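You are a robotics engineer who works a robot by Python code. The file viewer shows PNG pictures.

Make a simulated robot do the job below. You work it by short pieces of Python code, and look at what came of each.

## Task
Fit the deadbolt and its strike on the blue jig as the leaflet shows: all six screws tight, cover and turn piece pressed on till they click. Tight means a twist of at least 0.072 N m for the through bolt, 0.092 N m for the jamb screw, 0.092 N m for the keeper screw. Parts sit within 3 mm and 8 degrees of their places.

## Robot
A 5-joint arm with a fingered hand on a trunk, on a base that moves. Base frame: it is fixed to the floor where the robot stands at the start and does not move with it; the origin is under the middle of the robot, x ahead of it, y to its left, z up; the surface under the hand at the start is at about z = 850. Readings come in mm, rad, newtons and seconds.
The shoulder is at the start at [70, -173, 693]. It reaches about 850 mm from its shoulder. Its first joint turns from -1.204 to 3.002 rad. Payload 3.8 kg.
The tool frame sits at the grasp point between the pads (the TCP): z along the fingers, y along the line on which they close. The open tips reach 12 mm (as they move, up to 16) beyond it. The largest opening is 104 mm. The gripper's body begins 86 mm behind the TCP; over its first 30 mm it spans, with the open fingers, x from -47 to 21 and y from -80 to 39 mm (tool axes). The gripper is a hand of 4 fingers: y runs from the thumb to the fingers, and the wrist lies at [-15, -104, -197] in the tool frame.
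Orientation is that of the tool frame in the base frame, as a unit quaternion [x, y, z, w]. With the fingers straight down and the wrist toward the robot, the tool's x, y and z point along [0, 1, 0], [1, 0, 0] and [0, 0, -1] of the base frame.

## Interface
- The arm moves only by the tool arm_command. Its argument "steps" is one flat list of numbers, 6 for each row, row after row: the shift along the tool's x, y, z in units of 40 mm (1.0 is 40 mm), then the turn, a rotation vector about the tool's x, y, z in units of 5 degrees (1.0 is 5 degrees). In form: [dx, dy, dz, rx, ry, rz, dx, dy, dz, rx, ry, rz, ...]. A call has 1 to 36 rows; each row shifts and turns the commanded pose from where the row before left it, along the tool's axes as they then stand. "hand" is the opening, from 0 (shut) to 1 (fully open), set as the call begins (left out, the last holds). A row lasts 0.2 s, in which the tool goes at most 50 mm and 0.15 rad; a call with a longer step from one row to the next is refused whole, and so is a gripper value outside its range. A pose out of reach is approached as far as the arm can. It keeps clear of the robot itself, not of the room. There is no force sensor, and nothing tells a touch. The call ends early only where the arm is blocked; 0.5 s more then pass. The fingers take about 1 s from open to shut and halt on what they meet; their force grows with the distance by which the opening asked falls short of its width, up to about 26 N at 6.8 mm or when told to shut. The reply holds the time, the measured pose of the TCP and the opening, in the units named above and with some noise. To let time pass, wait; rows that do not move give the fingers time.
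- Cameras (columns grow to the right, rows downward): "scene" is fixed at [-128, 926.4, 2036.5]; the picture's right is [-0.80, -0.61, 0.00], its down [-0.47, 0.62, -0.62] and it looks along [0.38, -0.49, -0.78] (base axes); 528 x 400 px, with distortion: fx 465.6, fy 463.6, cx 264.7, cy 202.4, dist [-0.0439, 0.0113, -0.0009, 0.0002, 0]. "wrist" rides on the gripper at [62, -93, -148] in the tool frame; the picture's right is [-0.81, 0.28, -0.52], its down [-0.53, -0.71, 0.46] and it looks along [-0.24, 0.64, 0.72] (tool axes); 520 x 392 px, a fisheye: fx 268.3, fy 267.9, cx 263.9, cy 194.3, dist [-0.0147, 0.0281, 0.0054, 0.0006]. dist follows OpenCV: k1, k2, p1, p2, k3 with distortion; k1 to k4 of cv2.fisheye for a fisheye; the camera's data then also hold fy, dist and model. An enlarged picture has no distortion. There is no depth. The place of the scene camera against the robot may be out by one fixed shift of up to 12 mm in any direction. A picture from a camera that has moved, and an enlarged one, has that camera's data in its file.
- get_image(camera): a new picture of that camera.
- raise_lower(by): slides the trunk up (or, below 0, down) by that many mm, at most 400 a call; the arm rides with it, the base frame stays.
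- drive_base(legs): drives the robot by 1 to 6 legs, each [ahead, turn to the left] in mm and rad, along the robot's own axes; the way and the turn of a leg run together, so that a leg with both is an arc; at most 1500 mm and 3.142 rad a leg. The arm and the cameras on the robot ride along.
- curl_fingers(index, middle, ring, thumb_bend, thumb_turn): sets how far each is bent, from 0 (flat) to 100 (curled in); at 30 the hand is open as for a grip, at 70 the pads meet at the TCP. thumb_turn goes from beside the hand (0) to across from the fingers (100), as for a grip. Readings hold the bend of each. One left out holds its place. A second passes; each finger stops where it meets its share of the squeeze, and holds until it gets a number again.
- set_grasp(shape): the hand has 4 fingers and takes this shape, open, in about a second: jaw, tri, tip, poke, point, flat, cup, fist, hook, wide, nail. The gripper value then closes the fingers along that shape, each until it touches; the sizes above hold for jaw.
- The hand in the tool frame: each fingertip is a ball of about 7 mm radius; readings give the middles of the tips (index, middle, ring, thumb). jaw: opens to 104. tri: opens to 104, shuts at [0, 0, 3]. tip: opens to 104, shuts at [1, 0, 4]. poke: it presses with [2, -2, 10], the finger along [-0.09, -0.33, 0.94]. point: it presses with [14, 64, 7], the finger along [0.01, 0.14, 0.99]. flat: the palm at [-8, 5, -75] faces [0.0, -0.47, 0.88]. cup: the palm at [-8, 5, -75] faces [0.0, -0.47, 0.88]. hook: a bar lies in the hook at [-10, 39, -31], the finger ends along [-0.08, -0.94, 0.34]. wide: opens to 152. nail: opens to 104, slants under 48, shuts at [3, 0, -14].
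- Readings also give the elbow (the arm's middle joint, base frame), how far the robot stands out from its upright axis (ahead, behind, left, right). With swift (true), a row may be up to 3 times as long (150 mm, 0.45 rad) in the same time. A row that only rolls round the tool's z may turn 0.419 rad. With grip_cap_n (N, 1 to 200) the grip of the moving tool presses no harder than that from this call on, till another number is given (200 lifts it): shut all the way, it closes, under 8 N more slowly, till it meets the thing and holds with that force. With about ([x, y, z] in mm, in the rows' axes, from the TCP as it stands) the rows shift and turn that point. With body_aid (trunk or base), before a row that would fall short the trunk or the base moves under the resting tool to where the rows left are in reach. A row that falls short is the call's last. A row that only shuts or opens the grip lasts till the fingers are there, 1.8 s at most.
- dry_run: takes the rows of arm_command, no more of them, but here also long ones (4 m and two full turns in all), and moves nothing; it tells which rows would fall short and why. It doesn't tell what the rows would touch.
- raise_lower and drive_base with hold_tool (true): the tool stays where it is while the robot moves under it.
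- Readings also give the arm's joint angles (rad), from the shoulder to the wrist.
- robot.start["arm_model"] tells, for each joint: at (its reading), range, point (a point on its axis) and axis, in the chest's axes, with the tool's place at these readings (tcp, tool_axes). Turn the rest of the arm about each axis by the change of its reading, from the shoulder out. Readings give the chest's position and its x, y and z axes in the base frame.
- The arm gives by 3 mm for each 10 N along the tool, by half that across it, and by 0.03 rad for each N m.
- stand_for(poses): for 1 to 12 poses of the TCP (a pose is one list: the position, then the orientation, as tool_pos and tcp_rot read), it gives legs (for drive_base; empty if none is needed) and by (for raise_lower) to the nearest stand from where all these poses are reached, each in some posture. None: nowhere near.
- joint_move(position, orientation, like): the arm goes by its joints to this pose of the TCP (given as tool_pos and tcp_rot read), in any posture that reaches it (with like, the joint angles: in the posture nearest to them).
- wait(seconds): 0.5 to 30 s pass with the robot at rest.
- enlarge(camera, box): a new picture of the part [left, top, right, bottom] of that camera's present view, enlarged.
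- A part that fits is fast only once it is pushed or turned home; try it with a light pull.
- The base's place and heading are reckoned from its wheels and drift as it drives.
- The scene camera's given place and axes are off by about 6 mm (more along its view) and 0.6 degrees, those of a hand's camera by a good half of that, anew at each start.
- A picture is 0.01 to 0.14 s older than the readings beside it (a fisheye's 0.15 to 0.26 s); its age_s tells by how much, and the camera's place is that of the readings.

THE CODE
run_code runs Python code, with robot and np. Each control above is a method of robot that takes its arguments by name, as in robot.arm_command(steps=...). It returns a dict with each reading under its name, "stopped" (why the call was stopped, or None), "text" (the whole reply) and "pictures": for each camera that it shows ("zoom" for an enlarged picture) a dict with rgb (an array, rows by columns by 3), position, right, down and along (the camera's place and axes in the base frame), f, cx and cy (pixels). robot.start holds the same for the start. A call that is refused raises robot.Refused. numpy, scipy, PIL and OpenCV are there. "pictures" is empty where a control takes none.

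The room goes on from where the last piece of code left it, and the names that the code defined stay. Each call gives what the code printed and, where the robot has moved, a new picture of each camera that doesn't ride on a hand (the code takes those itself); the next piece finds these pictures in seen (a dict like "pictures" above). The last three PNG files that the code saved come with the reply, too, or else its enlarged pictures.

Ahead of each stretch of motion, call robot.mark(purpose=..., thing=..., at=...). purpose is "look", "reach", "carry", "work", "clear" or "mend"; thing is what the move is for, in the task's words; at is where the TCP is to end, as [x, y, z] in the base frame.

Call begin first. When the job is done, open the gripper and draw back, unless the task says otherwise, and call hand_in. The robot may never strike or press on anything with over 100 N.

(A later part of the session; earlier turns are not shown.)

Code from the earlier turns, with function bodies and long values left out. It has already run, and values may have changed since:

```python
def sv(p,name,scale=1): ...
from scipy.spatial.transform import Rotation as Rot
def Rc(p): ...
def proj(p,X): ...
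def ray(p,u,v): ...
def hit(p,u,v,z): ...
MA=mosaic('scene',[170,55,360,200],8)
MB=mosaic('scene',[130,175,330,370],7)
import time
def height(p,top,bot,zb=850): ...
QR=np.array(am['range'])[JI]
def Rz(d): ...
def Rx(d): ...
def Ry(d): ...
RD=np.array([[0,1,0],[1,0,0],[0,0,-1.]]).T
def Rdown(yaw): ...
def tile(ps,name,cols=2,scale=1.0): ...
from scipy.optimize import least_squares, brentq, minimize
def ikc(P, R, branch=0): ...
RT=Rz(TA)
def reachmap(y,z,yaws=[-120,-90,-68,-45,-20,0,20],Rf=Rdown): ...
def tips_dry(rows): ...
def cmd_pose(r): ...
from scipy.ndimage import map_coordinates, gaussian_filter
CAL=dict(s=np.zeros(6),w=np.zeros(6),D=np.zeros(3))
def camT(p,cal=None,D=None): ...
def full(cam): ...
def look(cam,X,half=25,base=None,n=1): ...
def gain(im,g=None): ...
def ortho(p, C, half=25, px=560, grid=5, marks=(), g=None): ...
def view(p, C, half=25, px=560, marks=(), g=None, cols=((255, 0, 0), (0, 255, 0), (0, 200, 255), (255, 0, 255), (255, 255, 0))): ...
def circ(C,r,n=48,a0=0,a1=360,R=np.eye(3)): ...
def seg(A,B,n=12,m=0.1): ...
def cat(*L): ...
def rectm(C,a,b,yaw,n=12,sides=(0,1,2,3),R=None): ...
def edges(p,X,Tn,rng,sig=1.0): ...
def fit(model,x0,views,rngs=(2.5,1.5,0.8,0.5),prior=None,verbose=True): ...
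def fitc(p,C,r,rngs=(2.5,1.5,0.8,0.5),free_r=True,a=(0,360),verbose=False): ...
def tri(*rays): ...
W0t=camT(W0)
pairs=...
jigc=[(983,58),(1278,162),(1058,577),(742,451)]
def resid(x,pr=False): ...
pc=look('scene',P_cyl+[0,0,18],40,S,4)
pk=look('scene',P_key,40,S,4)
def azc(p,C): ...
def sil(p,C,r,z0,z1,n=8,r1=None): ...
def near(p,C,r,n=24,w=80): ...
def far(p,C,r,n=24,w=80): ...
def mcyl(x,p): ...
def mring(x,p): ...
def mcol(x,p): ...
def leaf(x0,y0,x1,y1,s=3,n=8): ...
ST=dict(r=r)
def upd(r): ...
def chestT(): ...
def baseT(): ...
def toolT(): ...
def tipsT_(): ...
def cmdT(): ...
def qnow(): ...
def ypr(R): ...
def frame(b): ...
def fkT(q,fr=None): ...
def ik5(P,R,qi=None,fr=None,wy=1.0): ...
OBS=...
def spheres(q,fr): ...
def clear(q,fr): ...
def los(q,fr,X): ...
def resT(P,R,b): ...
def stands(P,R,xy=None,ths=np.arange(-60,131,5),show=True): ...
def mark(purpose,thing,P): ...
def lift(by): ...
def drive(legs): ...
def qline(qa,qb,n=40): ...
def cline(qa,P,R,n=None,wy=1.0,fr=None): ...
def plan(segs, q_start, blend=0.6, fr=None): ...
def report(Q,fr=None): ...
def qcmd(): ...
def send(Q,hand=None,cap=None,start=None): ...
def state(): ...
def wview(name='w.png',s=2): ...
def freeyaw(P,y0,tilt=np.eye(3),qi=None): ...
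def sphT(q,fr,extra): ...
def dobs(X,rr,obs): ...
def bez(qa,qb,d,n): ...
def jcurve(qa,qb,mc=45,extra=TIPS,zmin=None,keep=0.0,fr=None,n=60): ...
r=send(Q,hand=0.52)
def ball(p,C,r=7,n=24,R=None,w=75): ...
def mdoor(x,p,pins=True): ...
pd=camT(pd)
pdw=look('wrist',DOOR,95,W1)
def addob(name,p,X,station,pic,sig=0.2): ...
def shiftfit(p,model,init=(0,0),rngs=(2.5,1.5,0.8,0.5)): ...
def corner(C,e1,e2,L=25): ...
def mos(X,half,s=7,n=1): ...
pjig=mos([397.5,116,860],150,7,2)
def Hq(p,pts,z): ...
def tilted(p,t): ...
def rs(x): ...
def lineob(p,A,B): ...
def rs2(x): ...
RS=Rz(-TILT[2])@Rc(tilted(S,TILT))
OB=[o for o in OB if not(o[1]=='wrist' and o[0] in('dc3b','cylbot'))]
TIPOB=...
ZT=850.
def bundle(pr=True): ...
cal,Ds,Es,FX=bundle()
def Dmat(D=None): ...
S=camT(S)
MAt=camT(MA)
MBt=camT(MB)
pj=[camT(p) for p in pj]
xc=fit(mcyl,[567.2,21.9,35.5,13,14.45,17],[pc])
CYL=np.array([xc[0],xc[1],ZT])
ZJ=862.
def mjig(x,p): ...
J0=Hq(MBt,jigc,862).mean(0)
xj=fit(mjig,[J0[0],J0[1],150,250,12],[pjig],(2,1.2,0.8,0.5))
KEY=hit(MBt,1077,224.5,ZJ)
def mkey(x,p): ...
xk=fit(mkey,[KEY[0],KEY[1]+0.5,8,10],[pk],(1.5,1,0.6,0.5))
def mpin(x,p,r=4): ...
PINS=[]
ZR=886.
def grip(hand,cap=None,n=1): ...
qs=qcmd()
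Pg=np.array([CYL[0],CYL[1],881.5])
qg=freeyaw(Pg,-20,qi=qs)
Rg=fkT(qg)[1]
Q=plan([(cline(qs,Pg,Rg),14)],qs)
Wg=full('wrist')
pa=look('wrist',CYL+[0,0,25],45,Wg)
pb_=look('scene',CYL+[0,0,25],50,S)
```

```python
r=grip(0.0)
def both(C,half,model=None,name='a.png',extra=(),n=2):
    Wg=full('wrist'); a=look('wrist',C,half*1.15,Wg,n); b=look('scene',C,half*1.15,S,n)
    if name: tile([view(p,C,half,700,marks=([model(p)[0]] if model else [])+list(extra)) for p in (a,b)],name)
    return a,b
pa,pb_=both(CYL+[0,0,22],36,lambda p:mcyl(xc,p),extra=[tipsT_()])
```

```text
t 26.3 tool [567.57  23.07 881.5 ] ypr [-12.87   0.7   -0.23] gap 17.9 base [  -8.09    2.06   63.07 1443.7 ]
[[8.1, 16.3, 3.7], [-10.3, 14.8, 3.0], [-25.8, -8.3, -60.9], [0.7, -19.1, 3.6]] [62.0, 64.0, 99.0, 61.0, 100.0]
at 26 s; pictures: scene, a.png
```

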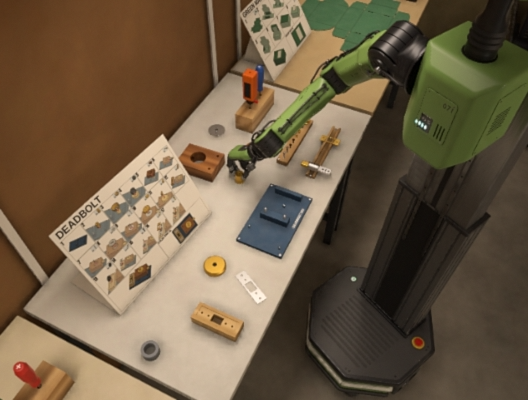

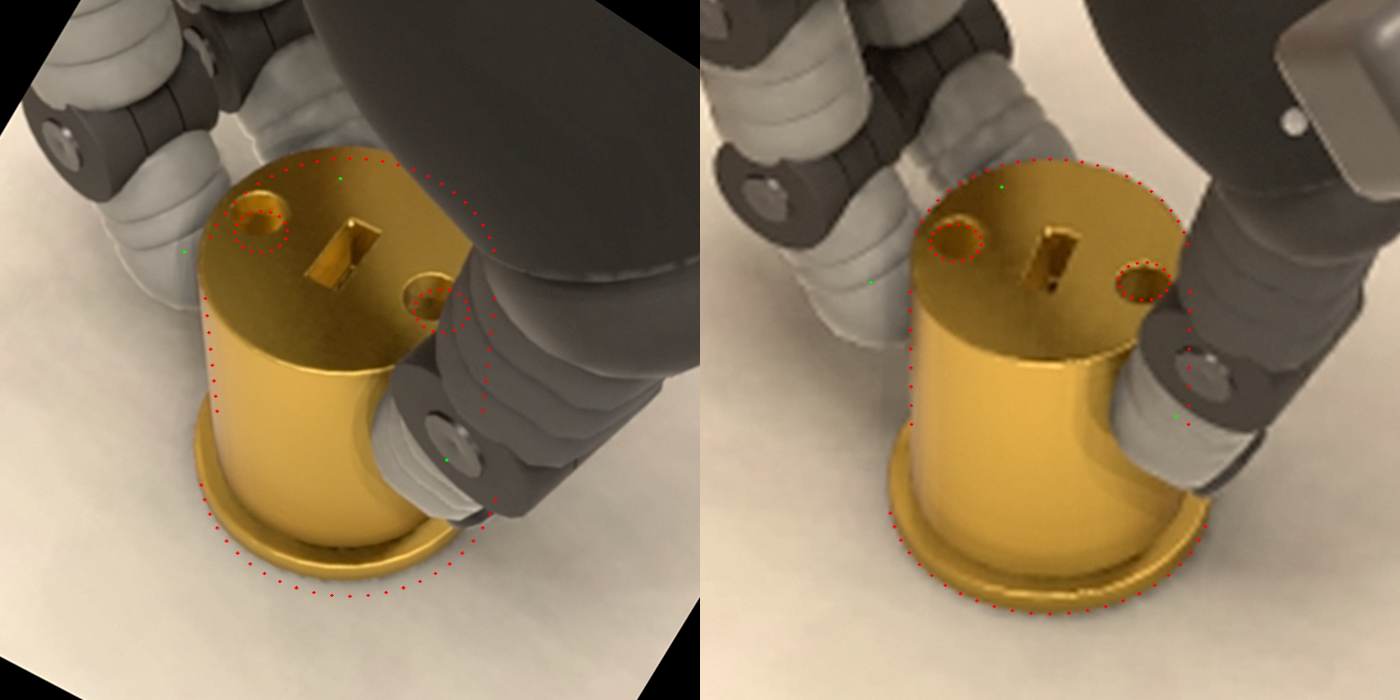

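```python
xd=fit(lambda x,p:mdoor([x[0],x[1],892.75,*x[2:]],p),[715.6,22.6,2.6,135,100,7.5,27,-50.5,32],[pd],(3,2,1,0.5)); xd=np.r_[xd[:2],892.75,xd[2:]]
def doorfe(xd):
    Rd=Rz(xd[3]);Cd=xd[:3]
    o={'bore':(Cd+Rd@[xd[6],0,0],lambda C:circ(C,26.9)),'dh2':(Cd+Rd@[xd[8],xd[9],0],lambda C:circ(C,4.3,24))}
    for n_,(i,j) in {'dc2':(1,-1),'dc3':(-1,1),'dc4':(1,1)}.items(): o[n_]=(Cd+Rd@[i*xd[4]/2,j*xd[5]/2,0],lambda C,i=i,j=j:corner(C,-i*Rd[:,0],-j*Rd[:,1]))
    return o
Wn=full('wrist'); pn=look('wrist',xd[:3],95,Wn)
for k,(C,m) in doorfe(xd).items(): print(k,shiftfit(pdw,m(C)),shiftfit(pn,m(C),rngs=(4,2,1,.6)))
for W_ in (Wg,Wn): print(W_['position'],W_['along'],W_['right'])
def camintool(W_,r):
    Rm=Rot.from_quat(r['tcp_rot']).as_matrix(); return Rm.T@(W_['raw']['pos']-r['tool_pos']),Rm.T@W_['raw']['R']
print(camintool(Wn,ST['r']))
sv(dict(rgb=gain(np.abs(Wg['rgb'].astype(int)-Wn['rgb']).astype(np.uint8),3)),'a.png',2)
```

```text
fit [715.43  22.72   2.55 134.75  99.56   7.61  26.74 -50.31  31.94] med 0.002
bore [-0.405 -0.119  0.   ] [ 1.963 -0.16   0.   ]
dh2 [-0.374 -0.036  0.   ] [ 1.73  -0.315  0.   ]
dc2 [-1.044  0.073  0.   ] [1.856 0.432 0.   ]
dc3 [-0.332  0.023  0.   ] [ 1.573 -0.226  0.   ]
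dc4 [-0.556 -0.014  0.   ] [2.165 2.186 0.   ]
[ 491.924  104.055 1030.065] [ 0.584 -0.382 -0.717] [ 0.082 -0.851  0.519]
[ 492.022  104.032 1030.267] [ 0.584 -0.382 -0.716] [ 0.08  -0.851  0.519]
(array([  60.297,  -91.67 , -147.955]), array([[-0.812, -0.531, -0.243],
       [ 0.273, -0.713,  0.645],
       [-0.516,  0.458,  0.724]]))
at 26 s; pictures: a.png
```

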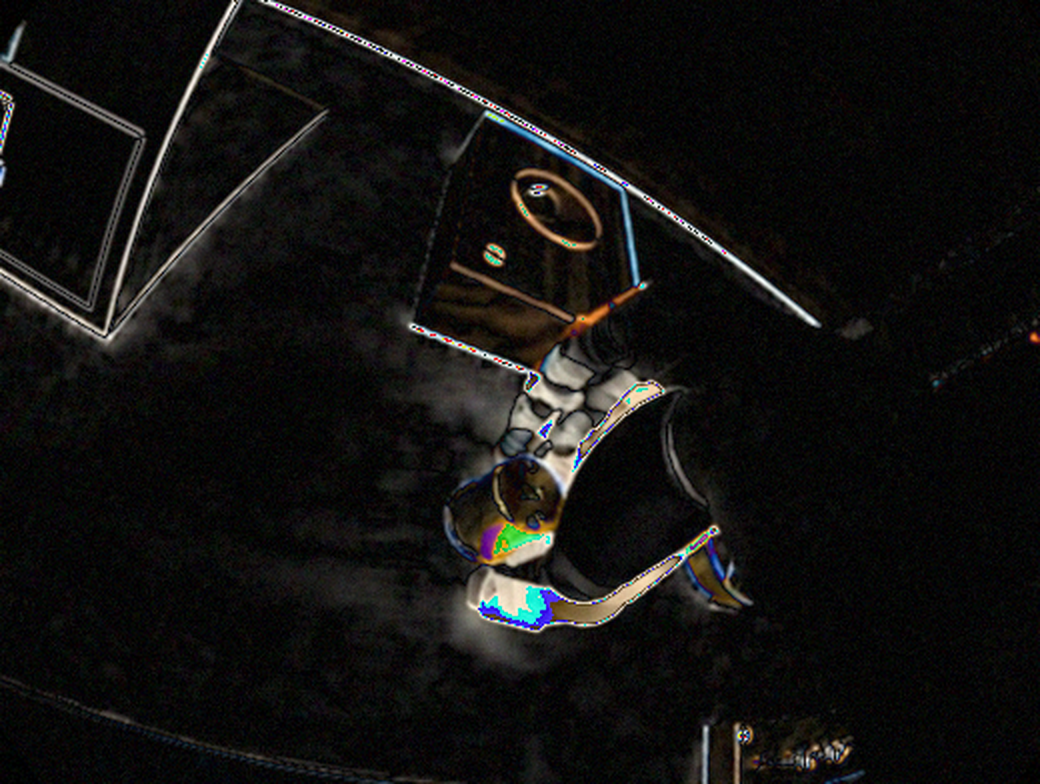

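```python
KEY=np.array([384.2,71.7,ZJ]); AX=np.array([390.2,71.7])
qs=qcmd(); Pc,Rc0=ST['cmd']; yaw_pick=ypr(toolT()[1])[0]
xc2=fit(mcyl,xc,[pb_]); print('cyl yaw',xc2[3],'tool yaw',yaw_pick)
yaw_place=yaw_pick+90-xc2[3]; print(yaw_place)
stands([*AX,894],Rdown(yaw_place),ths=[baseT()[2]])
qj=ik5([*AX,915],Rdown(yaw_place)); print(qj,ypr(fkT(qj)[1]))
fr=chestT()
def f(q):
    P,R=fkT(q,fr); d=S['position']-P; d/=np.linalg.norm(d); ang=np.degrees(np.arccos(R[:,2]@d))
    cl=dobs(*sphT(q,fr,[(0,0,25,30)]),OBS).min()
    return np.r_[(q-qs)*[2,2,2,1,.7],(q-qj)*[2,2,2,1,.7],max(ang-58,0),max(70-cl,0)*.3]
ql=least_squares(f,qj+[0.3,0,0,1,0],bounds=(QR[:,0]+.05,QR[:,1]-.05)).x; Pl,Rl=fkT(ql); print(ql,Pl,Rl[:,2],proj(S,Pl),f(ql)[-2:])
up=cline(qs,Pc+[0,0,25],Rc0)
c=jcurve(up[-1],ql,45,extra=[(0,0,15,28)],zmin=950)
Q=plan([(up,14),(c,35)],qs); report(Q)
print(np.array([fkT(q)[0] for q in Q]).round(0))
```

```text
fit [568.86  18.9   31.55  11.19  14.4   17.23] med 0.0
cyl yaw 11.189499673631946 tool yaw -12.869850059375473
65.94065026699259
th  63.1 h  1392 q [-0.95  0.97  2.14 -0.53  0.93] sens [-0.01  0.22 -0.17] (94, 'table') los 27
[-0.876  0.779  2.035 -0.464  0.741] [64.762  2.41   1.933]
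[-0.527  0.645  2.031 -0.097  2.257] [ 397.756  285.578 1098.106] [-0.383  0.918 -0.106] [[248.815 207.459]] [0.03 0.  ]
rows 19 clear (51, 'leaflet2') end [ 397.8  285.6 1098.1] [  9.19 -21.94  52.58] [-0.53  0.65  2.03 -0.1   2.26]
[[ 568.   22.  891.]
 [ 569.   24.  905.]
 [ 571.   37.  919.]
 [ 571.   61.  937.]
 [ 565.   88.  954.]
 [ 554.  113.  967.]
 [ 541.  137.  977.]
 [ 527.  158.  985.]
 [ 512.  176.  991.]
 [ 497.  193.  998.]
 [ 483.  208. 1004.]
 [ 470.  222. 1012.]
 [ 457.  236. 1021.]
 [ 445.  248. 1031.]
 [ 433.  259. 1044.]
 [ 421.  269. 1059.]
 [ 410.  278. 1077.]
 [ 401.  284. 1092.]
 [ 398.  286. 1098.]]
at 26 s; pictures: scene
```

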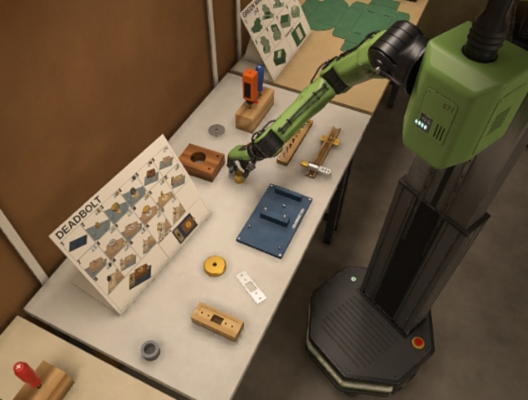

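```python
mark('look','cylinder keyway',Pl); send(Q)
P,R=toolT(); C=P+R@[0,0,25]
pa,pb_=both(C,30,n=4)
```

```text
t 30.7 tool [ 397.71  286.57 1099.2 ] ypr [  8.93 -21.76  52.67] gap 17.2 base [  -6.78    3.03   63.07 1443.2 ]
at 31 s; pictures: scene, a.png
```

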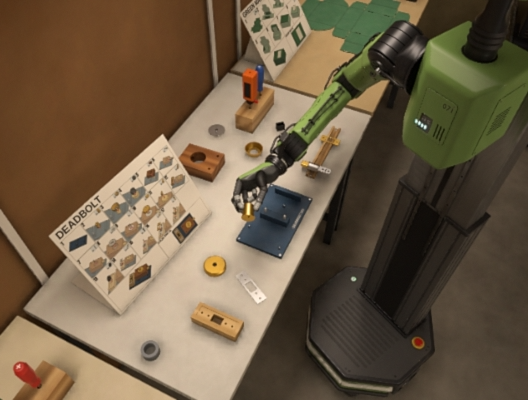

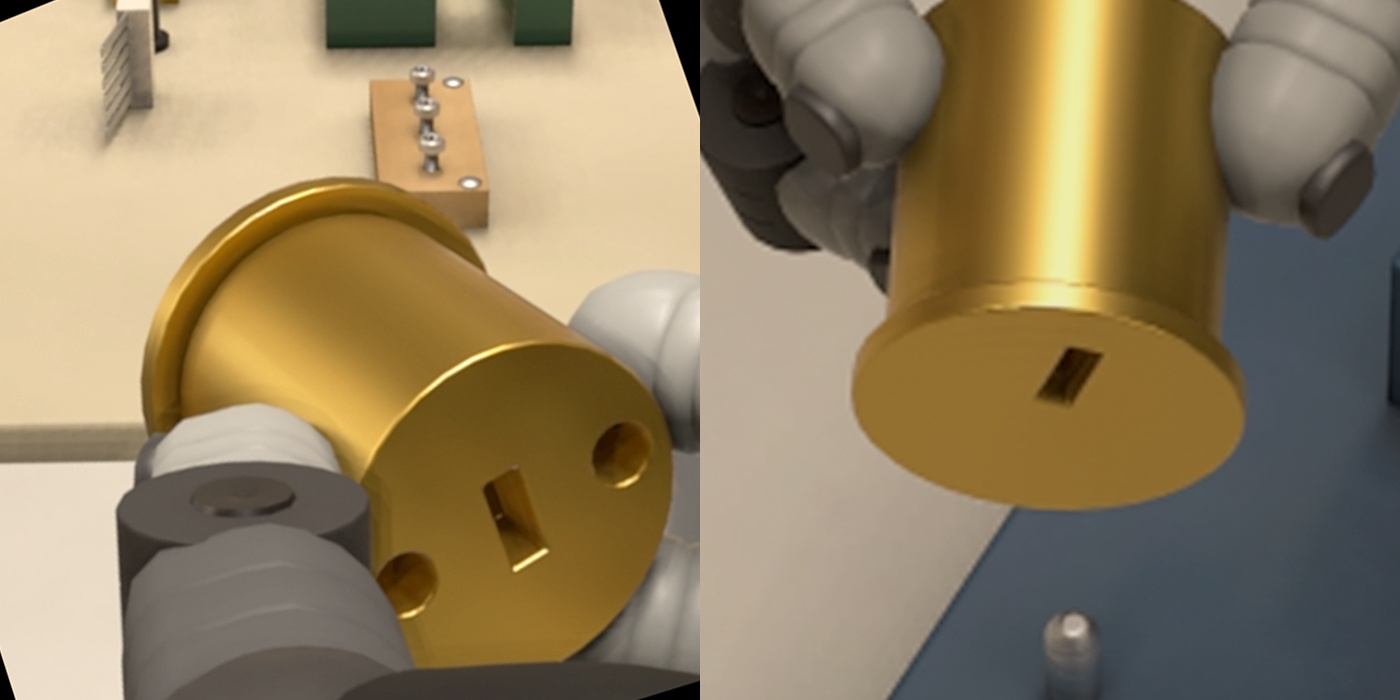

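```python
def pose(x): return np.array(x[:3]),Rx(x[4])@Ry(x[5])@Rz(x[3])
def unpose(C,R):
    a=Rot.from_matrix(R).as_euler('XYZ',degrees=True); return np.r_[C,a[2],a[0],a[1]]
def fingercaps():
    P,R=toolT(); o=[]
    for i,t in enumerate(np.array(ST['r']['fingertips'])):
        if t[2]<-35: continue
        s=-1 if i==3 else 1; t=t+[-1,0,1]
        k1=t+[0,s*9,-17]; k2=np.array([t[0],s*30+t[1]*0.5,-45]); k3=np.array([t[0],s*32+t[1]*0.2,-75])
        o+=[(t,k1,8.3),(k1,k2,11.5)]+([(k2+[-2,3,-5],k3+[-4,8,0],20)] if i==3 else [(k2,k3,11)])
    return [(P+R@a,P+R@b,rr) for a,b,rr in o]
def unocc(p,X,caps):
    ok=np.ones(len(X),bool); o=p['position']; D=X-o; L_=np.linalg.norm(D,axis=1); D=D/L_[:,None]
    for a,b,rr in caps:
        for t in np.linspace(0,1,6):
            c=a+(b-a)*t-o; al=D@c; ok&=~((np.linalg.norm(c-al[:,None]*D,axis=1)<rr)&(al<L_))
    return ok
def placed(m,x,p):
    C,R=pose(x); X,Tn=m(dict(position=R.T@(p['position']-C),cam=p.get('cam'))); return C+X@R.T,Tn@R.T
def fitpose(m,x0,views,rngs=(2.5,1.5,0.8,0.5),prior=(.002,.002,.002,.002,.01,.01),caps=None,verbose=True):
    caps=fingercaps() if caps is None else caps
    ms={id(p):unocc(p,placed(m,x0,p)[0],caps) for p in views}
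    def mod(x,p): X,Tn=placed(m,x,p); k=ms[id(p)]; return X[k],Tn[k]
    x=fit(mod,x0,views,rngs,prior,verbose); ST['mod']=lambda p,x=x:mod(x,p); return x
O3=np.zeros(3)
def M_cyl(p):
    T=np.array([0,0,35.4]); e=np.array([10.,0,0])
    return cat(far(p,T,14.3),near(p,T,14.1),sil(p,O3,14.3,8,33),near(p,O3,16.8),circ(T+e,2.6,16),circ(T-e,2.6,16))
# pose of the cylinder in the tool at the grasp; local +y is the side toward +w at the pick
Ch=R.T@(P-P); Pk,Rk=Pg+[0,1.3,0],Rdown(yaw_pick)
rel=(Rk.T@(CYL-Pk),Rk.T@Rz(12))
Cn,Rn=P+R@rel[0],R@rel[1]
keyway=lambda s:rectm([0,6*s,0],2.8,8.8,0,6)
def M_under(p): return cat(circ(O3,16.6),keyway(1))
xu=fitpose(M_under,unpose(Cn,Rn),[pb_],(5,3,2,1),caps=[],prior=(.01,.01,.01,.002,.002,.002)); print(unpose(Cn,Rn))
tile([view(pb_,C,30,600,marks=[ST['mod'](pb_)[0],placed(M_under,unpose(Cn,Rn),pb_)[0]])],'a.png',1)
```

```text
fit [ 381.88  321.91 1106.64   20.63   83.4    23.96] med 0.045
[ 385.778  315.391 1094.633   13.807   83.549   22.325]
at 31 s; pictures: a.png
```

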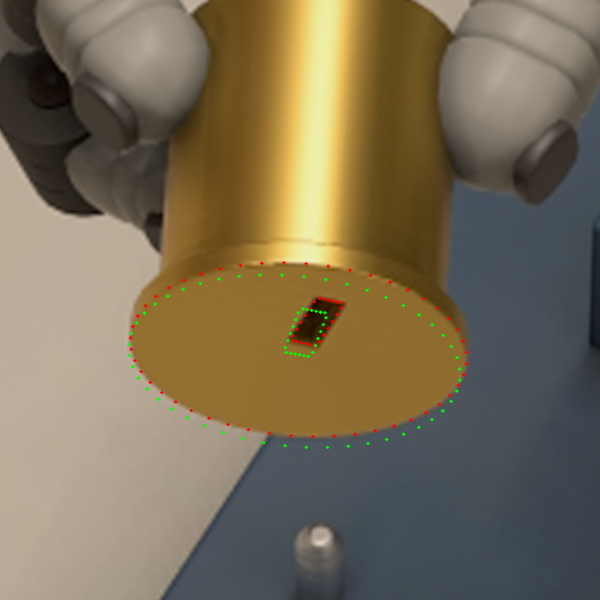

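```python
def M_cylw(p):
    T=np.array([0,0,35.4]); e=np.array([10.,0,0])
    return cat(circ(T,14.2),sil(p,O3,14.3,8,33),near(p,O3,16.8),circ(T+e,2.6,24),circ(T-e,2.6,24),rectm(T,3.3,8.4,0,6))
xw=fitpose(M_cylw,unpose(Cn,Rn),[pa],(3,2,1,0.5),prior=(.01,.01,.01,.002,.002,.002))
Cw,Rw=pose(xw); rel=(R.T@(Cw-P),R.T@Rw); print(rel[0],unpose(O3,RD@rel[1]))
Cu,Ru=pose(xu); print(unpose(O3,RD@R.T@Ru))
tile([view(pa,C,30,700,marks=[ST['mod'](pa)[0]])],'a.png',1)
```

```text
fit [ 385.56  315.71 1092.39   21.09   83.91   24.56] med 0.015
[-3.417  0.723 32.108] [ 0.     0.     0.    32.301 -0.111  2.26 ]
[ 0.     0.     0.    31.644 -0.451  1.582]
at 31 s; pictures: a.png
```

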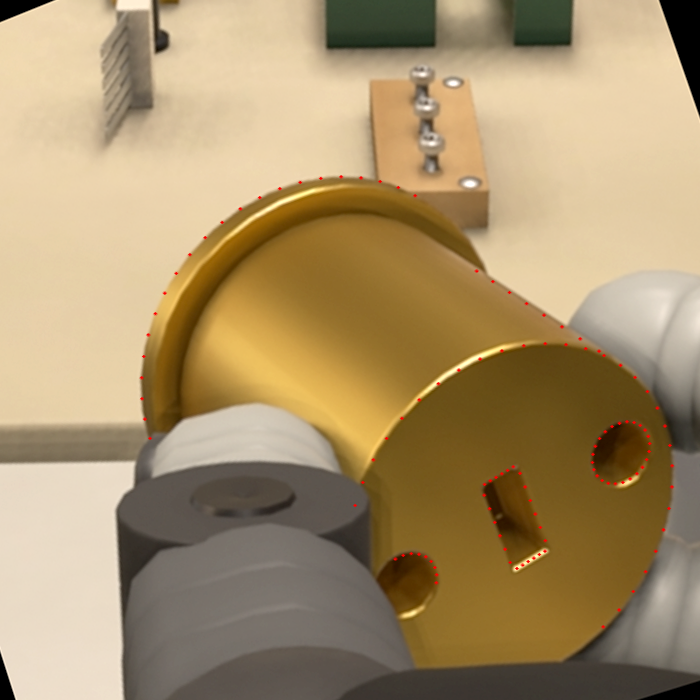

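```python
def online(P,R,lo,hi,fr=None):
    c,Rb=fr or chestT(); P=np.array(P,float); zs=np.linspace(lo,hi,41)
    def g(z):
        s=ikc(Rb.T@(np.array([P[0],P[1],z])-c),Rb.T@R); return np.nan if s is None else s[1]
    v=np.array([g(z) for z in zs]); i=np.where(v[:-1]*v[1:]<0)[0]
    if len(i): i=i[np.argmin(abs(zs[i]-P[2]))]; P[2]=brentq(g,zs[i],zs[i+1])
    else: P[2]=zs[np.nanargmin(abs(v))]; print('residual deg',np.degrees(np.nanmin(abs(v))))
    return P
def toolfor(rel,Cd,Rd): Rt=Rd@rel[1].T; return np.asarray(Cd)-Rt@rel[0],Rt
qs=qcmd()
Pt,Rt=toolfor(rel,[*AX,ZJ],Rz(90)); print(Pt,ypr(Rt))
Ph=online(Pt,Rt,Pt[2]+20,Pt[2]+60); print(Ph)
qh=ik5(Ph,Rt); qv=ik5(Ph+[0,8,35],Rt,qh)
c=jcurve(qs,qv,45,extra=[(0,0,15,28)],zmin=965)
Q=plan([(c,40),(qline(qv,qh,10),20)],qs); report(Q)
print(np.array([fkT(q)[0]+fkT(q)[1]@rel[0] for q in Q]).round(0))
```

```text
[386.302  71.812 894.061] [57.701  1.114  1.969]
residual deg 1.9083439865267868
[386.302  71.812 914.061]
rows 18 clear (113, 'table') end [386.3  71.8 914.1] [58.23 -0.15  1.08] [-0.87  0.75  2.06 -0.55  0.82]
[[ 384.  312. 1086.]
 [ 383.  305. 1075.]
 [ 381.  295. 1061.]
 [ 380.  284. 1046.]
 [ 378.  272. 1034.]
 [ 377.  260. 1023.]
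 [ 376.  247. 1013.]
 [ 375.  233. 1003.]
 [ 375.  219.  994.]
 [ 375.  203.  984.]
 [ 376.  186.  974.]
 [ 378.  166.  963.]
 [ 381.  144.  951.]
 [ 385.  119.  937.]
 [ 388.   93.  924.]
 [ 390.   78.  909.]
 [ 390.   73.  891.]
 [ 390.   71.  882.]]
at 31 s; pictures: scene
```

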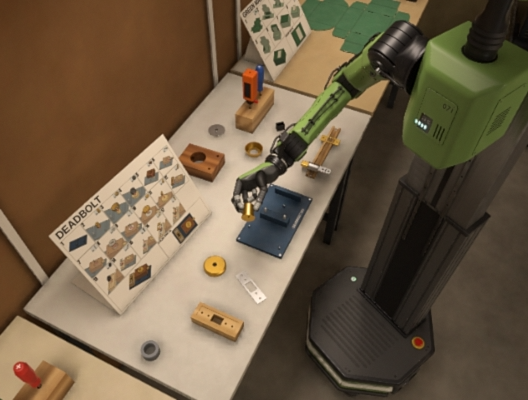

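```python
for z in range(850,1050,15):
    s=resT(np.array([Pt[0],Pt[1],z]),Rt,baseT()); print(z,None if s is None else (np.degrees(s[1]).round(2),s[0].round(2)))
_=stands(Pt,Rt,ths=np.arange(54,68,1.))
```

```text
850 (np.float64(1.45), array([-0.74,  0.54,  1.81, -0.4 ,  0.61]))
865 (np.float64(0.85), array([-0.77,  0.58,  1.87, -0.43,  0.65]))
880 (np.float64(0.16), array([-0.8 ,  0.62,  1.93, -0.47,  0.69]))
895 (np.float64(-0.64), array([-0.83,  0.66,  1.99, -0.5 ,  0.74]))
910 (np.float64(-1.59), array([-0.86,  0.71,  2.05, -0.53,  0.79]))
925 (np.float64(-2.73), array([-0.9 ,  0.77,  2.1 , -0.56,  0.85]))
940 (np.float64(-4.12), array([-0.93,  0.84,  2.15, -0.59,  0.91]))
955 (np.float64(-5.86), array([-0.97,  0.91,  2.2 , -0.63,  0.99]))
970 (np.float64(-8.13), array([-1.02,  1.  ,  2.25, -0.66,  1.08]))
985 (np.float64(-11.26), array([-1.08,  1.11,  2.3 , -0.7 ,  1.19]))
1000 (np.float64(-16.22), array([-1.17,  1.28,  2.35, -0.75,  1.35]))
1015 None
1030 None
1045 None
th  54.0 h  1300 q [-0.9   1.21  2.45 -0.84  1.16] sens [-0.11  0.55 -0.27] (92, 'table') los 31
th  55.0 h  1314 q [-0.9   1.14  2.41 -0.81  1.1 ] sens [-0.06  0.43 -0.21] (92, 'table') los 31
th  56.0 h  1328 q [-0.9   1.06  2.37 -0.78  1.04] sens [-0.03  0.34 -0.16] (92, 'table') los 31
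th  57.0 h  1344 q [-0.89  0.99  2.33 -0.74  0.98] sens [-0.01  0.28 -0.13] (92, 'table') los 31
th  58.0 h  1360 q [-0.88  0.92  2.28 -0.71  0.93] sens [ 0.01  0.23 -0.11] (92, 'table') los 31
th  59.0 h  1377 q [-0.87  0.86  2.22 -0.67  0.88] sens [ 0.02  0.19 -0.09] (92, 'table') los 31
th  60.0 h  1395 q [-0.86  0.79  2.16 -0.62  0.83] sens [ 0.03  0.16 -0.08] (92, 'table') los 31
th  61.0 h  1413 q [-0.85  0.74  2.1  -0.58  0.78] sens [ 0.04  0.13 -0.07] (92, 'table') los 31
th  62.0 h  1433 q [-0.83  0.68  2.03 -0.53  0.74] sens [ 0.04  0.11 -0.06] (92, 'table') los 31
th  63.0 h  1453 q [-0.81  0.63  1.95 -0.48  0.7 ] sens [ 0.04  0.09 -0.05] (92, 'table') los 31
th  64.0 h  1473 q [-0.78  0.58  1.87 -0.42  0.67] sens [ 0.05  0.07 -0.05] (92, 'table') los 31
at 31 s; pictures: none, as the robot has not moved
```

```python
mark('carry','cylinder',Pt)
lift(31); qs=qcmd()
Ph=online(Pt,Rt,Pt[2]+17,Pt[2]+60); print(Ph)
qh=ik5(Ph,Rt); qv=ik5(Ph+[0,6,38],Rt,qh)
c=jcurve(qs,qv,45,extra=[(0,0,15,28)],zmin=965)
Q=plan([(c,42),(qline(qv,qh,10),18)],qs); report(Q); send(Q)
P,R=toolT(); x0=unpose(P+R@rel[0],R@rel[1]); print(x0)
pa,pb_=both(x0[:3]+[0,0,8],42,lambda p:placed(M_cylw,x0,p),extra=[mkey(xk,None)[0]],n=3); Wn=wview()
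```

```text
[386.302  71.812 918.927]
rows 18 clear (117, 'table') end [386.3  71.8 918.9] [57.7   1.12  1.97] [-0.81  0.64  1.96 -0.49  0.71]
t 35.8 tool [386.4   72.87 919.8 ] ypr [57.88  1.23  1.85] gap 16.3 base [  -8.27    1.18   63.07 1475.4 ]
[390.369  72.702 887.747  90.18   -0.118  -0.123]
at 36 s; pictures: scene, a.png, w.png
```

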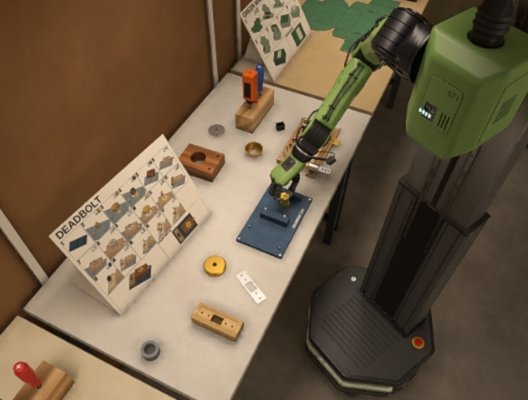

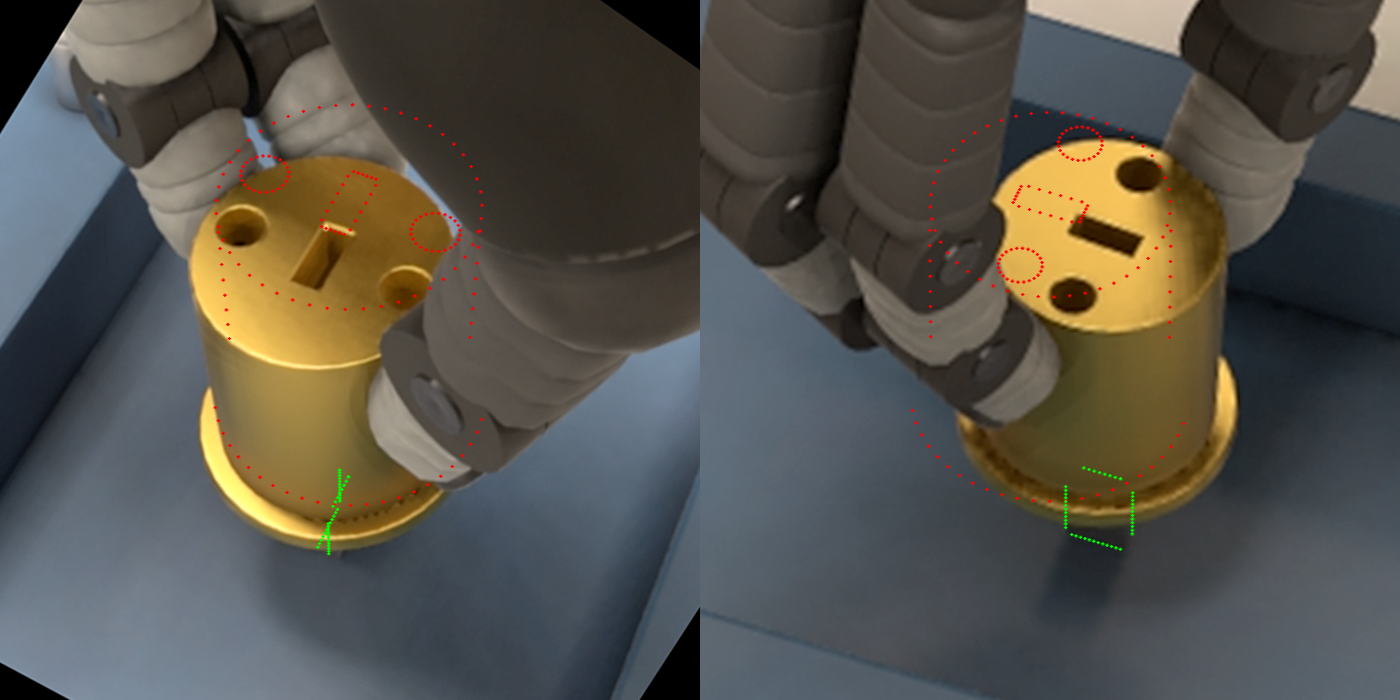

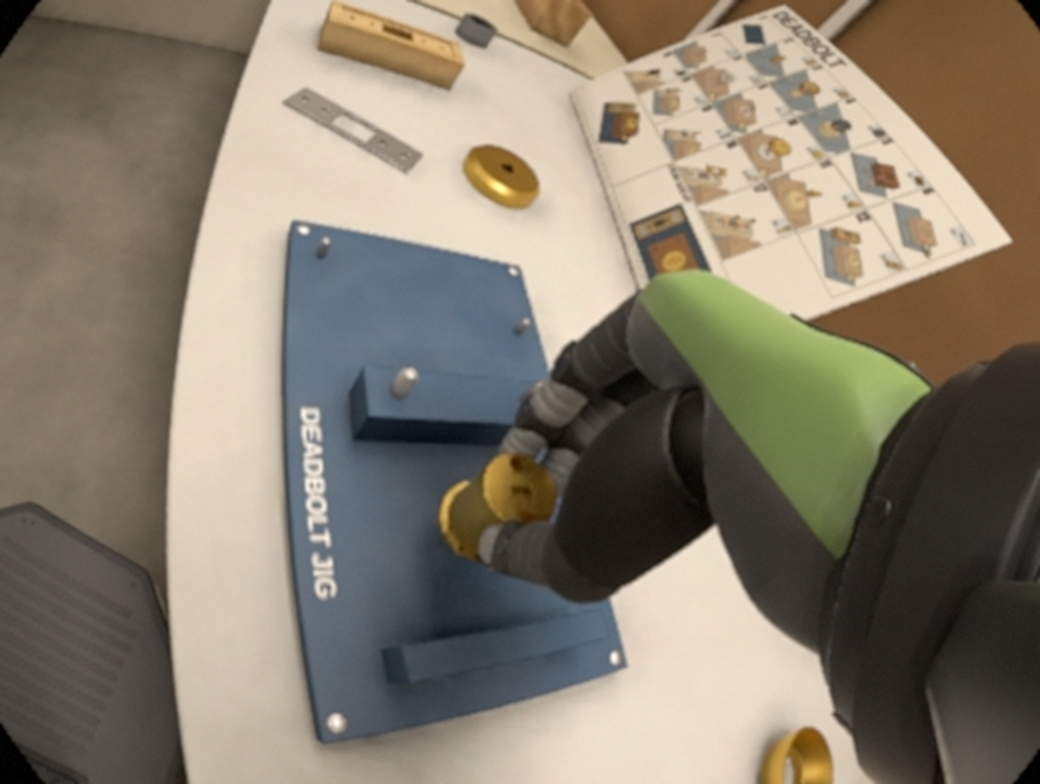

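```python
print(ST['r']['fingertips'],ST['r']['bend'])
x1=x0+[-6.5,-0.5,-2,0,0,0]
xw=fitpose(M_cylw,x1,[pa],(4,3,2,1,0.5),prior=(.01,.01,.01,.002,.002,.002)); ma=ST['mod'](pa)[0]
xs_=fitpose(M_cylw,xw,[pb_],(3,2,1,0.5),prior=(.01,.01,.3,.002,.002,.002)); mb=ST['mod'](pb_)[0]
Cw,Rw=pose(xw); rel=(R.T@(Cw-P),R.T@Rw); print(rel[0],unpose(O3,RD@rel[1]))
# static jig features, measured in the scene camera
SCR=[]
for q in [(991,71),(1258,168),(1050,560),(762,443)]:
    X=hit(MBt,*q,ZJ); p=look('scene',X,30,S,3); C,rr=fitc(p,X,4,(1.5,1,0.6)); SCR.append(C); print(C,rr)
PINS=[]
for p,q,z,rr in zip(pj,[(834,369),(1045,522),(947,256),(1081,307)],(ZJ,ZJ,ZR,ZR),(3,3,4,4)):
    X=hit(MBt,*q,z); PINS.append(fit(lambda x,p:mpin([x[0],x[1],z],p,rr),X[:2],[p],(2,1,0.6)).tolist()+[z])
ims=[view(pa,x1[:3]+[0,0,15],30,500,marks=[ma]),view(pb_,x1[:3]+[0,0,15],30,500,marks=[mb])]
for X in SCR:
    p=look('wrist',X,20,Wn); ims.append(view(p,X,14,500,marks=[circ(X,4)[0]]))
for X,rr in zip(PINS,(3,3,4,4)):
    p=look('wrist',X,20,Wn); ims.append(view(p,X,16,500,marks=[mpin(X,p,rr)[0]]))
tile(ims,'a.png',4,0.85)
```

```text
[[7.6, 17.1, 4.2], [-9.1, 14.1, 4.4], [-24.5, -4.4, -66.0], [1.5, -19.3, 3.8]] [62.0, 65.0, 100.0, 61.0, 100.0]
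fit [388.78  74.17 881.45  88.02  -0.48  -3.49] med 0.011
fit [393.54  78.46 881.45  70.31  11.71 -11.37] med 0.0
[-1.283  0.88  38.411] [ 0.     0.     0.    30.237 -3.153  0.776]
[457.419   3.682 862.   ] 4.690991508508463
[322.359   4.029 862.   ] 3.6003956315699677
[322.345 239.492 862.   ] 3.438616902586619
[458.238 239.106 862.   ] 3.6455284010365014
fit [448.03 190.78] med 0.004
fit [332.52 222.68] med 0.001
fit [422.29 129.25] med 0.003
fit [358.54 129.27] med 0.006
at 36 s; pictures: a.png
```

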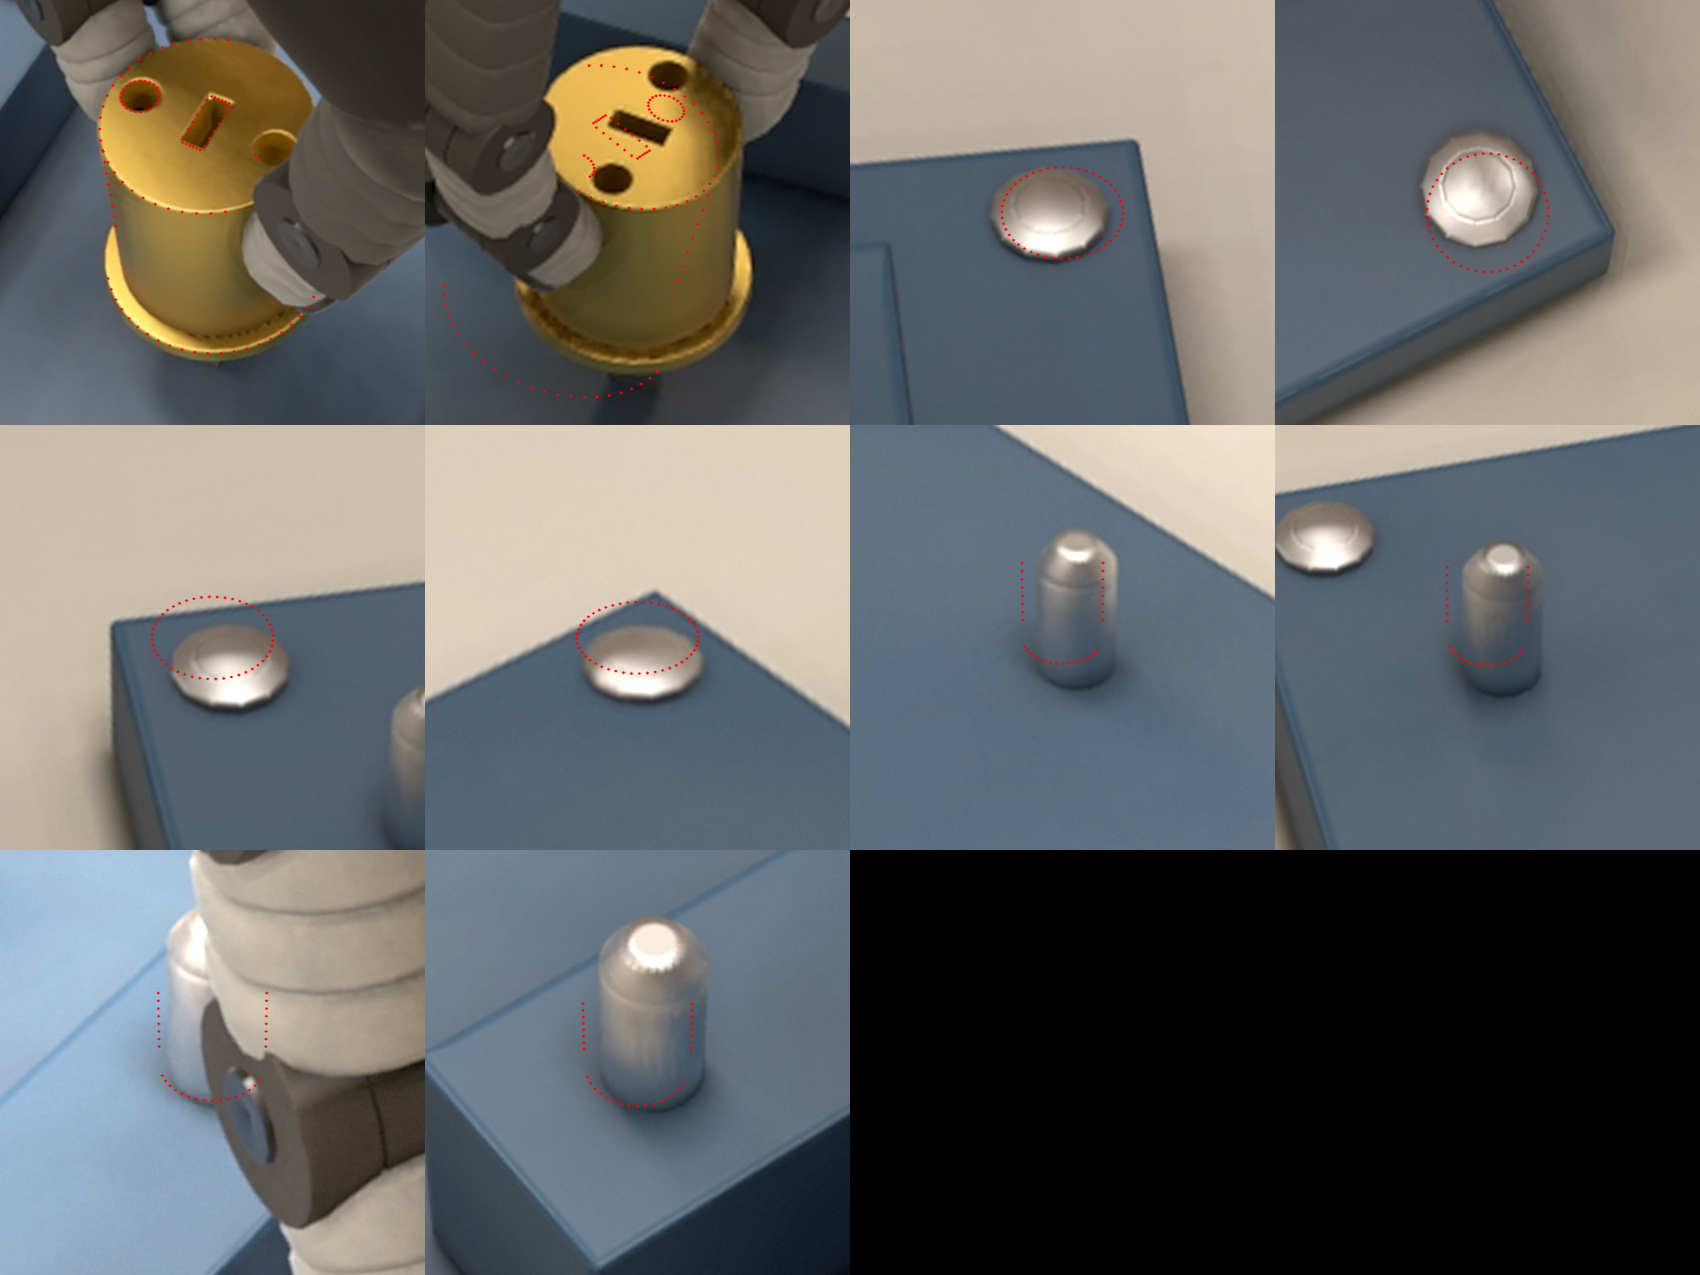

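```python
def lm_circ(C,r): C=np.array(C,float); return dict(C=C,half=max(r*1.6,12),m=lambda p:circ(C,r,32))
def lm_pin(C,r): C=np.array(C,float); return dict(C=C,half=16,m=lambda p:mpin(C,p,r))
LM={}
for i,X in enumerate(SCR):
    p=look('scene',X,30,S,6); C,_=fitc(p,[X[0]+0.2,X[1],ZJ+0.3],3.75,(1.2,0.8,0.5),free_r=False); print(C); LM[f'js{i}']=lm_circ(C,3.75)
for i,(X,rr) in enumerate(zip(PINS,(3,3,4,4))): LM[f'pin{i}']=lm_pin(X,rr)
def fix(p,E):
    if E is None or p['cam']=='scene': return p
    o=dict(p); C0,x=E; dR=Rot.from_rotvec(np.radians(x[3:])).as_matrix(); R=dR.T@Rc(p)
    o.update(position=C0+dR.T@(p['position']-C0-x[:3]),right=R[:,0],down=R[:,1],along=R[:,2]); return o
def fixpose(P,R,E):
    C0,x=E; dR=Rot.from_rotvec(np.radians(x[3:])).as_matrix(); return C0+dR.T@(P-C0-x[:3]),dR.T@R
def resect(names,C0,Wn=None,x0=(0,0,0),rngs=(3,2,1,0.6),name=None,skip=(),extra=[]):
    Wn=Wn or full('wrist'); caps=fingercaps()+list(extra); vs=[]; C0=np.asarray(C0,float)
    for k in names:
        l=LM[k]; uv=proj(Wn,l['C']+x0)[0]
        if k in skip or not(14<uv[0]<506 and 14<uv[1]<378) or Wn['along']@(l['C']-Wn['position'])<0.45*np.linalg.norm(l['C']-Wn['position']): continue
        X,Tn=l['m'](Wn); ok=unocc(Wn,X+x0,caps)
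        if ok.mean()<0.55: continue
        p=look('wrist',l['C']+x0,l['half']*1.3,Wn); p['lm']=(X[ok],Tn[ok]);p['k']=k; vs.append(p)
    def mod(x,p):
        dR=Rot.from_rotvec(np.radians(x[3:])).as_matrix(); return C0+(p['lm'][0]-C0)@dR.T+x[:3],p['lm'][1]@dR.T
    x=fit(mod,np.r_[x0,0,0,0],vs,rngs,prior=(.02,.02,.15,1,1,.6),verbose=False)
    print('resect',x.round(2),{p['k']:shiftfit(p,mod(x,p),rngs=(1,0.6))[:2].round(1).tolist() for p in vs})
    if name: tile([view(p,LM[p['k']]['C']+x[:3],LM[p['k']]['half'],280,marks=[mod(x,p)[0]]) for p in vs],name,6)
    return C0,x
JIGLM=['js0','js1','js2','js3','pin0','pin1','pin2','pin3']
E=resect(JIGLM,[390,72,880],Wn,name='b.png')
paf=fix(pa,E)
x1=np.r_[383.9,72.3,886,88,0,0]
xw=fitpose(M_cylw,x1,[paf,pb_],(4,3,2,1,0.5))
tile([view(p,xw[:3]+[0,0,15],30,700,marks=[ST['mod'](p)[0]]) for p in (paf,pb_)],'a.png')
```

```text
[456.226   3.618 862.3  ]
[322.402   4.009 862.3  ]
[322.412 239.273 862.3  ]
[458.173 239.179 862.3  ]
resect [ 1.58 -0.02 -1.79 -0.32  0.09  0.22] {'js0': [0.7, 0.6], 'js1': [0.0, -0.0], 'js2': [-0.0, 0.1], 'js3': [-0.1, 0.1], 'pin0': [-0.6, -1.0], 'pin1': [-0.1, -0.8], 'pin3': [-0.1, -0.0]}
fit [386.13  73.42 885.86  88.03   0.17  -4.85] med 0.0
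at 36 s; pictures: b.png, a.png
```

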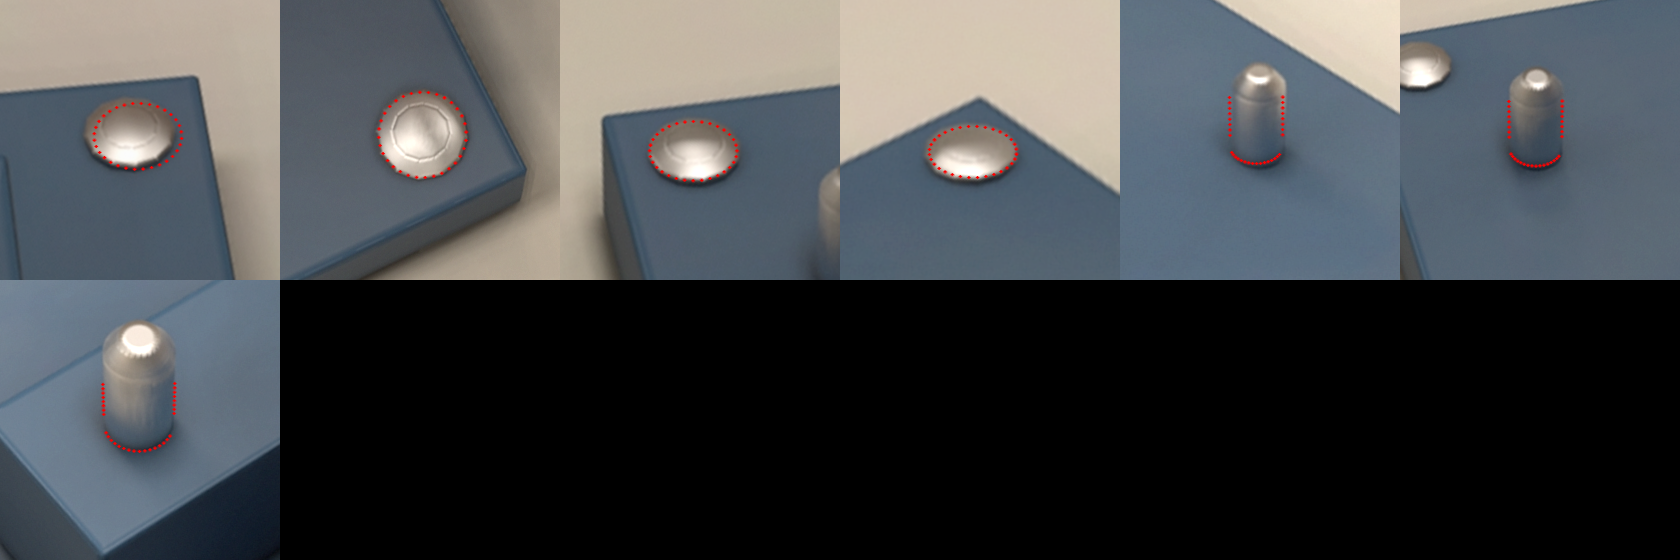

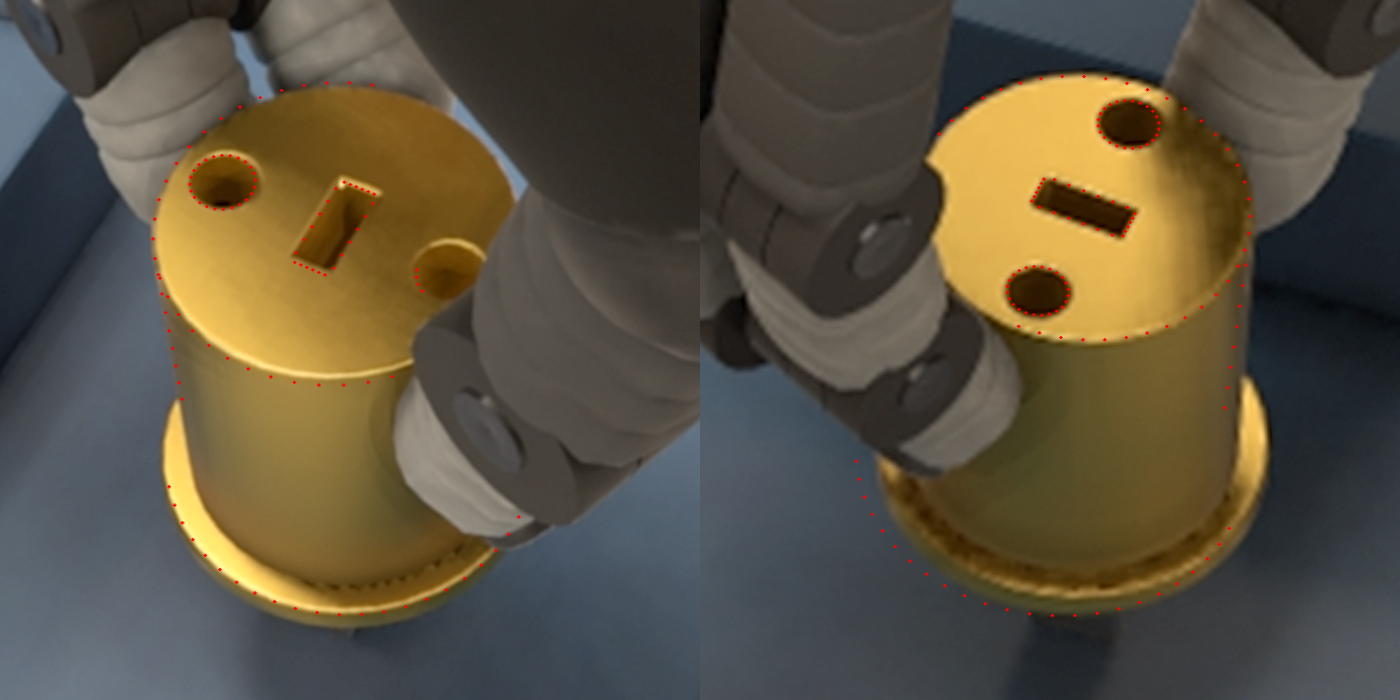

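```python
LM['js0']=lm_circ([458.15,3.95,ZJ+.3],3.75); LM['pin0']=lm_pin([448.0,190.2,ZJ],3); LM['pin1']=lm_pin([332.5,222.1,ZJ],3)
def score(p,X,Tn,sig=1.5):
    key=('g',sig)
    if key not in p: p[key]=gaussian_filter(np.sqrt(p['rgb'].astype(np.float32)+8),(sig,sig,0))
    G=p[key]; uv=proj(p,X); t=proj(p,X+0.05*Tn)-uv; t/=np.linalg.norm(t,axis=1)[:,None]+1e-12; nr=np.stack([t[:,1],-t[:,0]],1)*sig
    def samp(Q): return np.stack([map_coordinates(G[...,c],[Q[:,1],Q[:,0]],order=1,mode='nearest') for c in range(3)],-1)
    g=np.linalg.norm(samp(uv+nr)-samp(uv-nr),axis=1); return np.tanh(g/2.0).sum()
def fitpose(m,x0,views,spread=(1.5,1.5,1.5,2,2,2),N=14,rngs=(2,1.2,0.7,0.45),prior=(.002,.002,.002,.002,.01,.01),caps=None,seed=0):
    caps=fingercaps() if caps is None else caps; x0=np.array(x0,float); rg=np.random.default_rng(seed)
    ms={id(p):unocc(p,placed(m,x0,p)[0],caps) for p in views}
    def mod(x,p): X,Tn=placed(m,x,p); k=ms[id(p)]; return X[k],Tn[k]
    out=[]
    for i in range(N):
        base=x0 if (i<N*0.6 or not out) else max(out,key=lambda o:o[0])[1]
        xi=base+(rg.normal(size=6)*spread*(1 if base is x0 else 0.5) if i else 0)
        x=fit(mod,xi,views,rngs,prior,False); out.append((sum(score(p,*mod(x,p),max(1.0,round(0.18*p['f']/np.linalg.norm(x0[:3]-p['position']),1))) for p in views),x))
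    out.sort(key=lambda o:-o[0]); n=sum(k.sum() for k in ms.values())
    for s_,x in out[:3]: print(f'  score {s_/n:.3f}',x.round(2))
    x=out[0][1]; ST['mod']=lambda p,x=x:mod(x,p); return x
def showfit(views,C,half,name='a.png',extra=(),px=700): tile([view(p,C,half,px,marks=[ST['mod'](p)[0]]+list(extra)) for p in views],name,len(views))
def M_cylw(p):
    T=np.array([0,0,35.4]); e=np.array([10.,0,0])
    return cat(far(p,T,14.1),near(p,T,13.9),sil(p,O3,14.3,8,33,12),near(p,O3+[0,0,0.2],16.55,30,70),sil(p,O3,16.7,0.5,2.2,4),circ(T+e,2.6,20),circ(T-e,2.6,20),rectm(T,3.3,8.4,0,6))
E=resect(JIGLM,[390,72,880],Wn); paf=fix(pa,E)
t0=time.time();xw=fitpose(M_cylw,[383.5,72.5,886,88,0,0],[paf,pb_]);print(time.time()-t0); showfit([paf,pb_],xw[:3]+[0,0,15],30)
```

```text
resect [ 1.77 -0.1  -2.97  0.07  0.15  0.31] {'js0': [-0.0, 0.0], 'js1': [0.1, -0.1], 'js2': [0.1, 0.2], 'js3': [0.2, 0.1], 'pin0': [-0.2, -0.2], 'pin1': [-0.0, -0.1], 'pin3': [0.2, 0.6]}
  score 0.738 [384.29  72.79 886.57  86.23  -1.75  -2.2 ]
  score 0.732 [385.62  73.52 886.57  87.19  -0.61  -4.14]
  score 0.730 [385.67  73.52 886.6   87.04  -0.63  -4.16]
12.073343515396118
at 36 s; pictures: a.png
```

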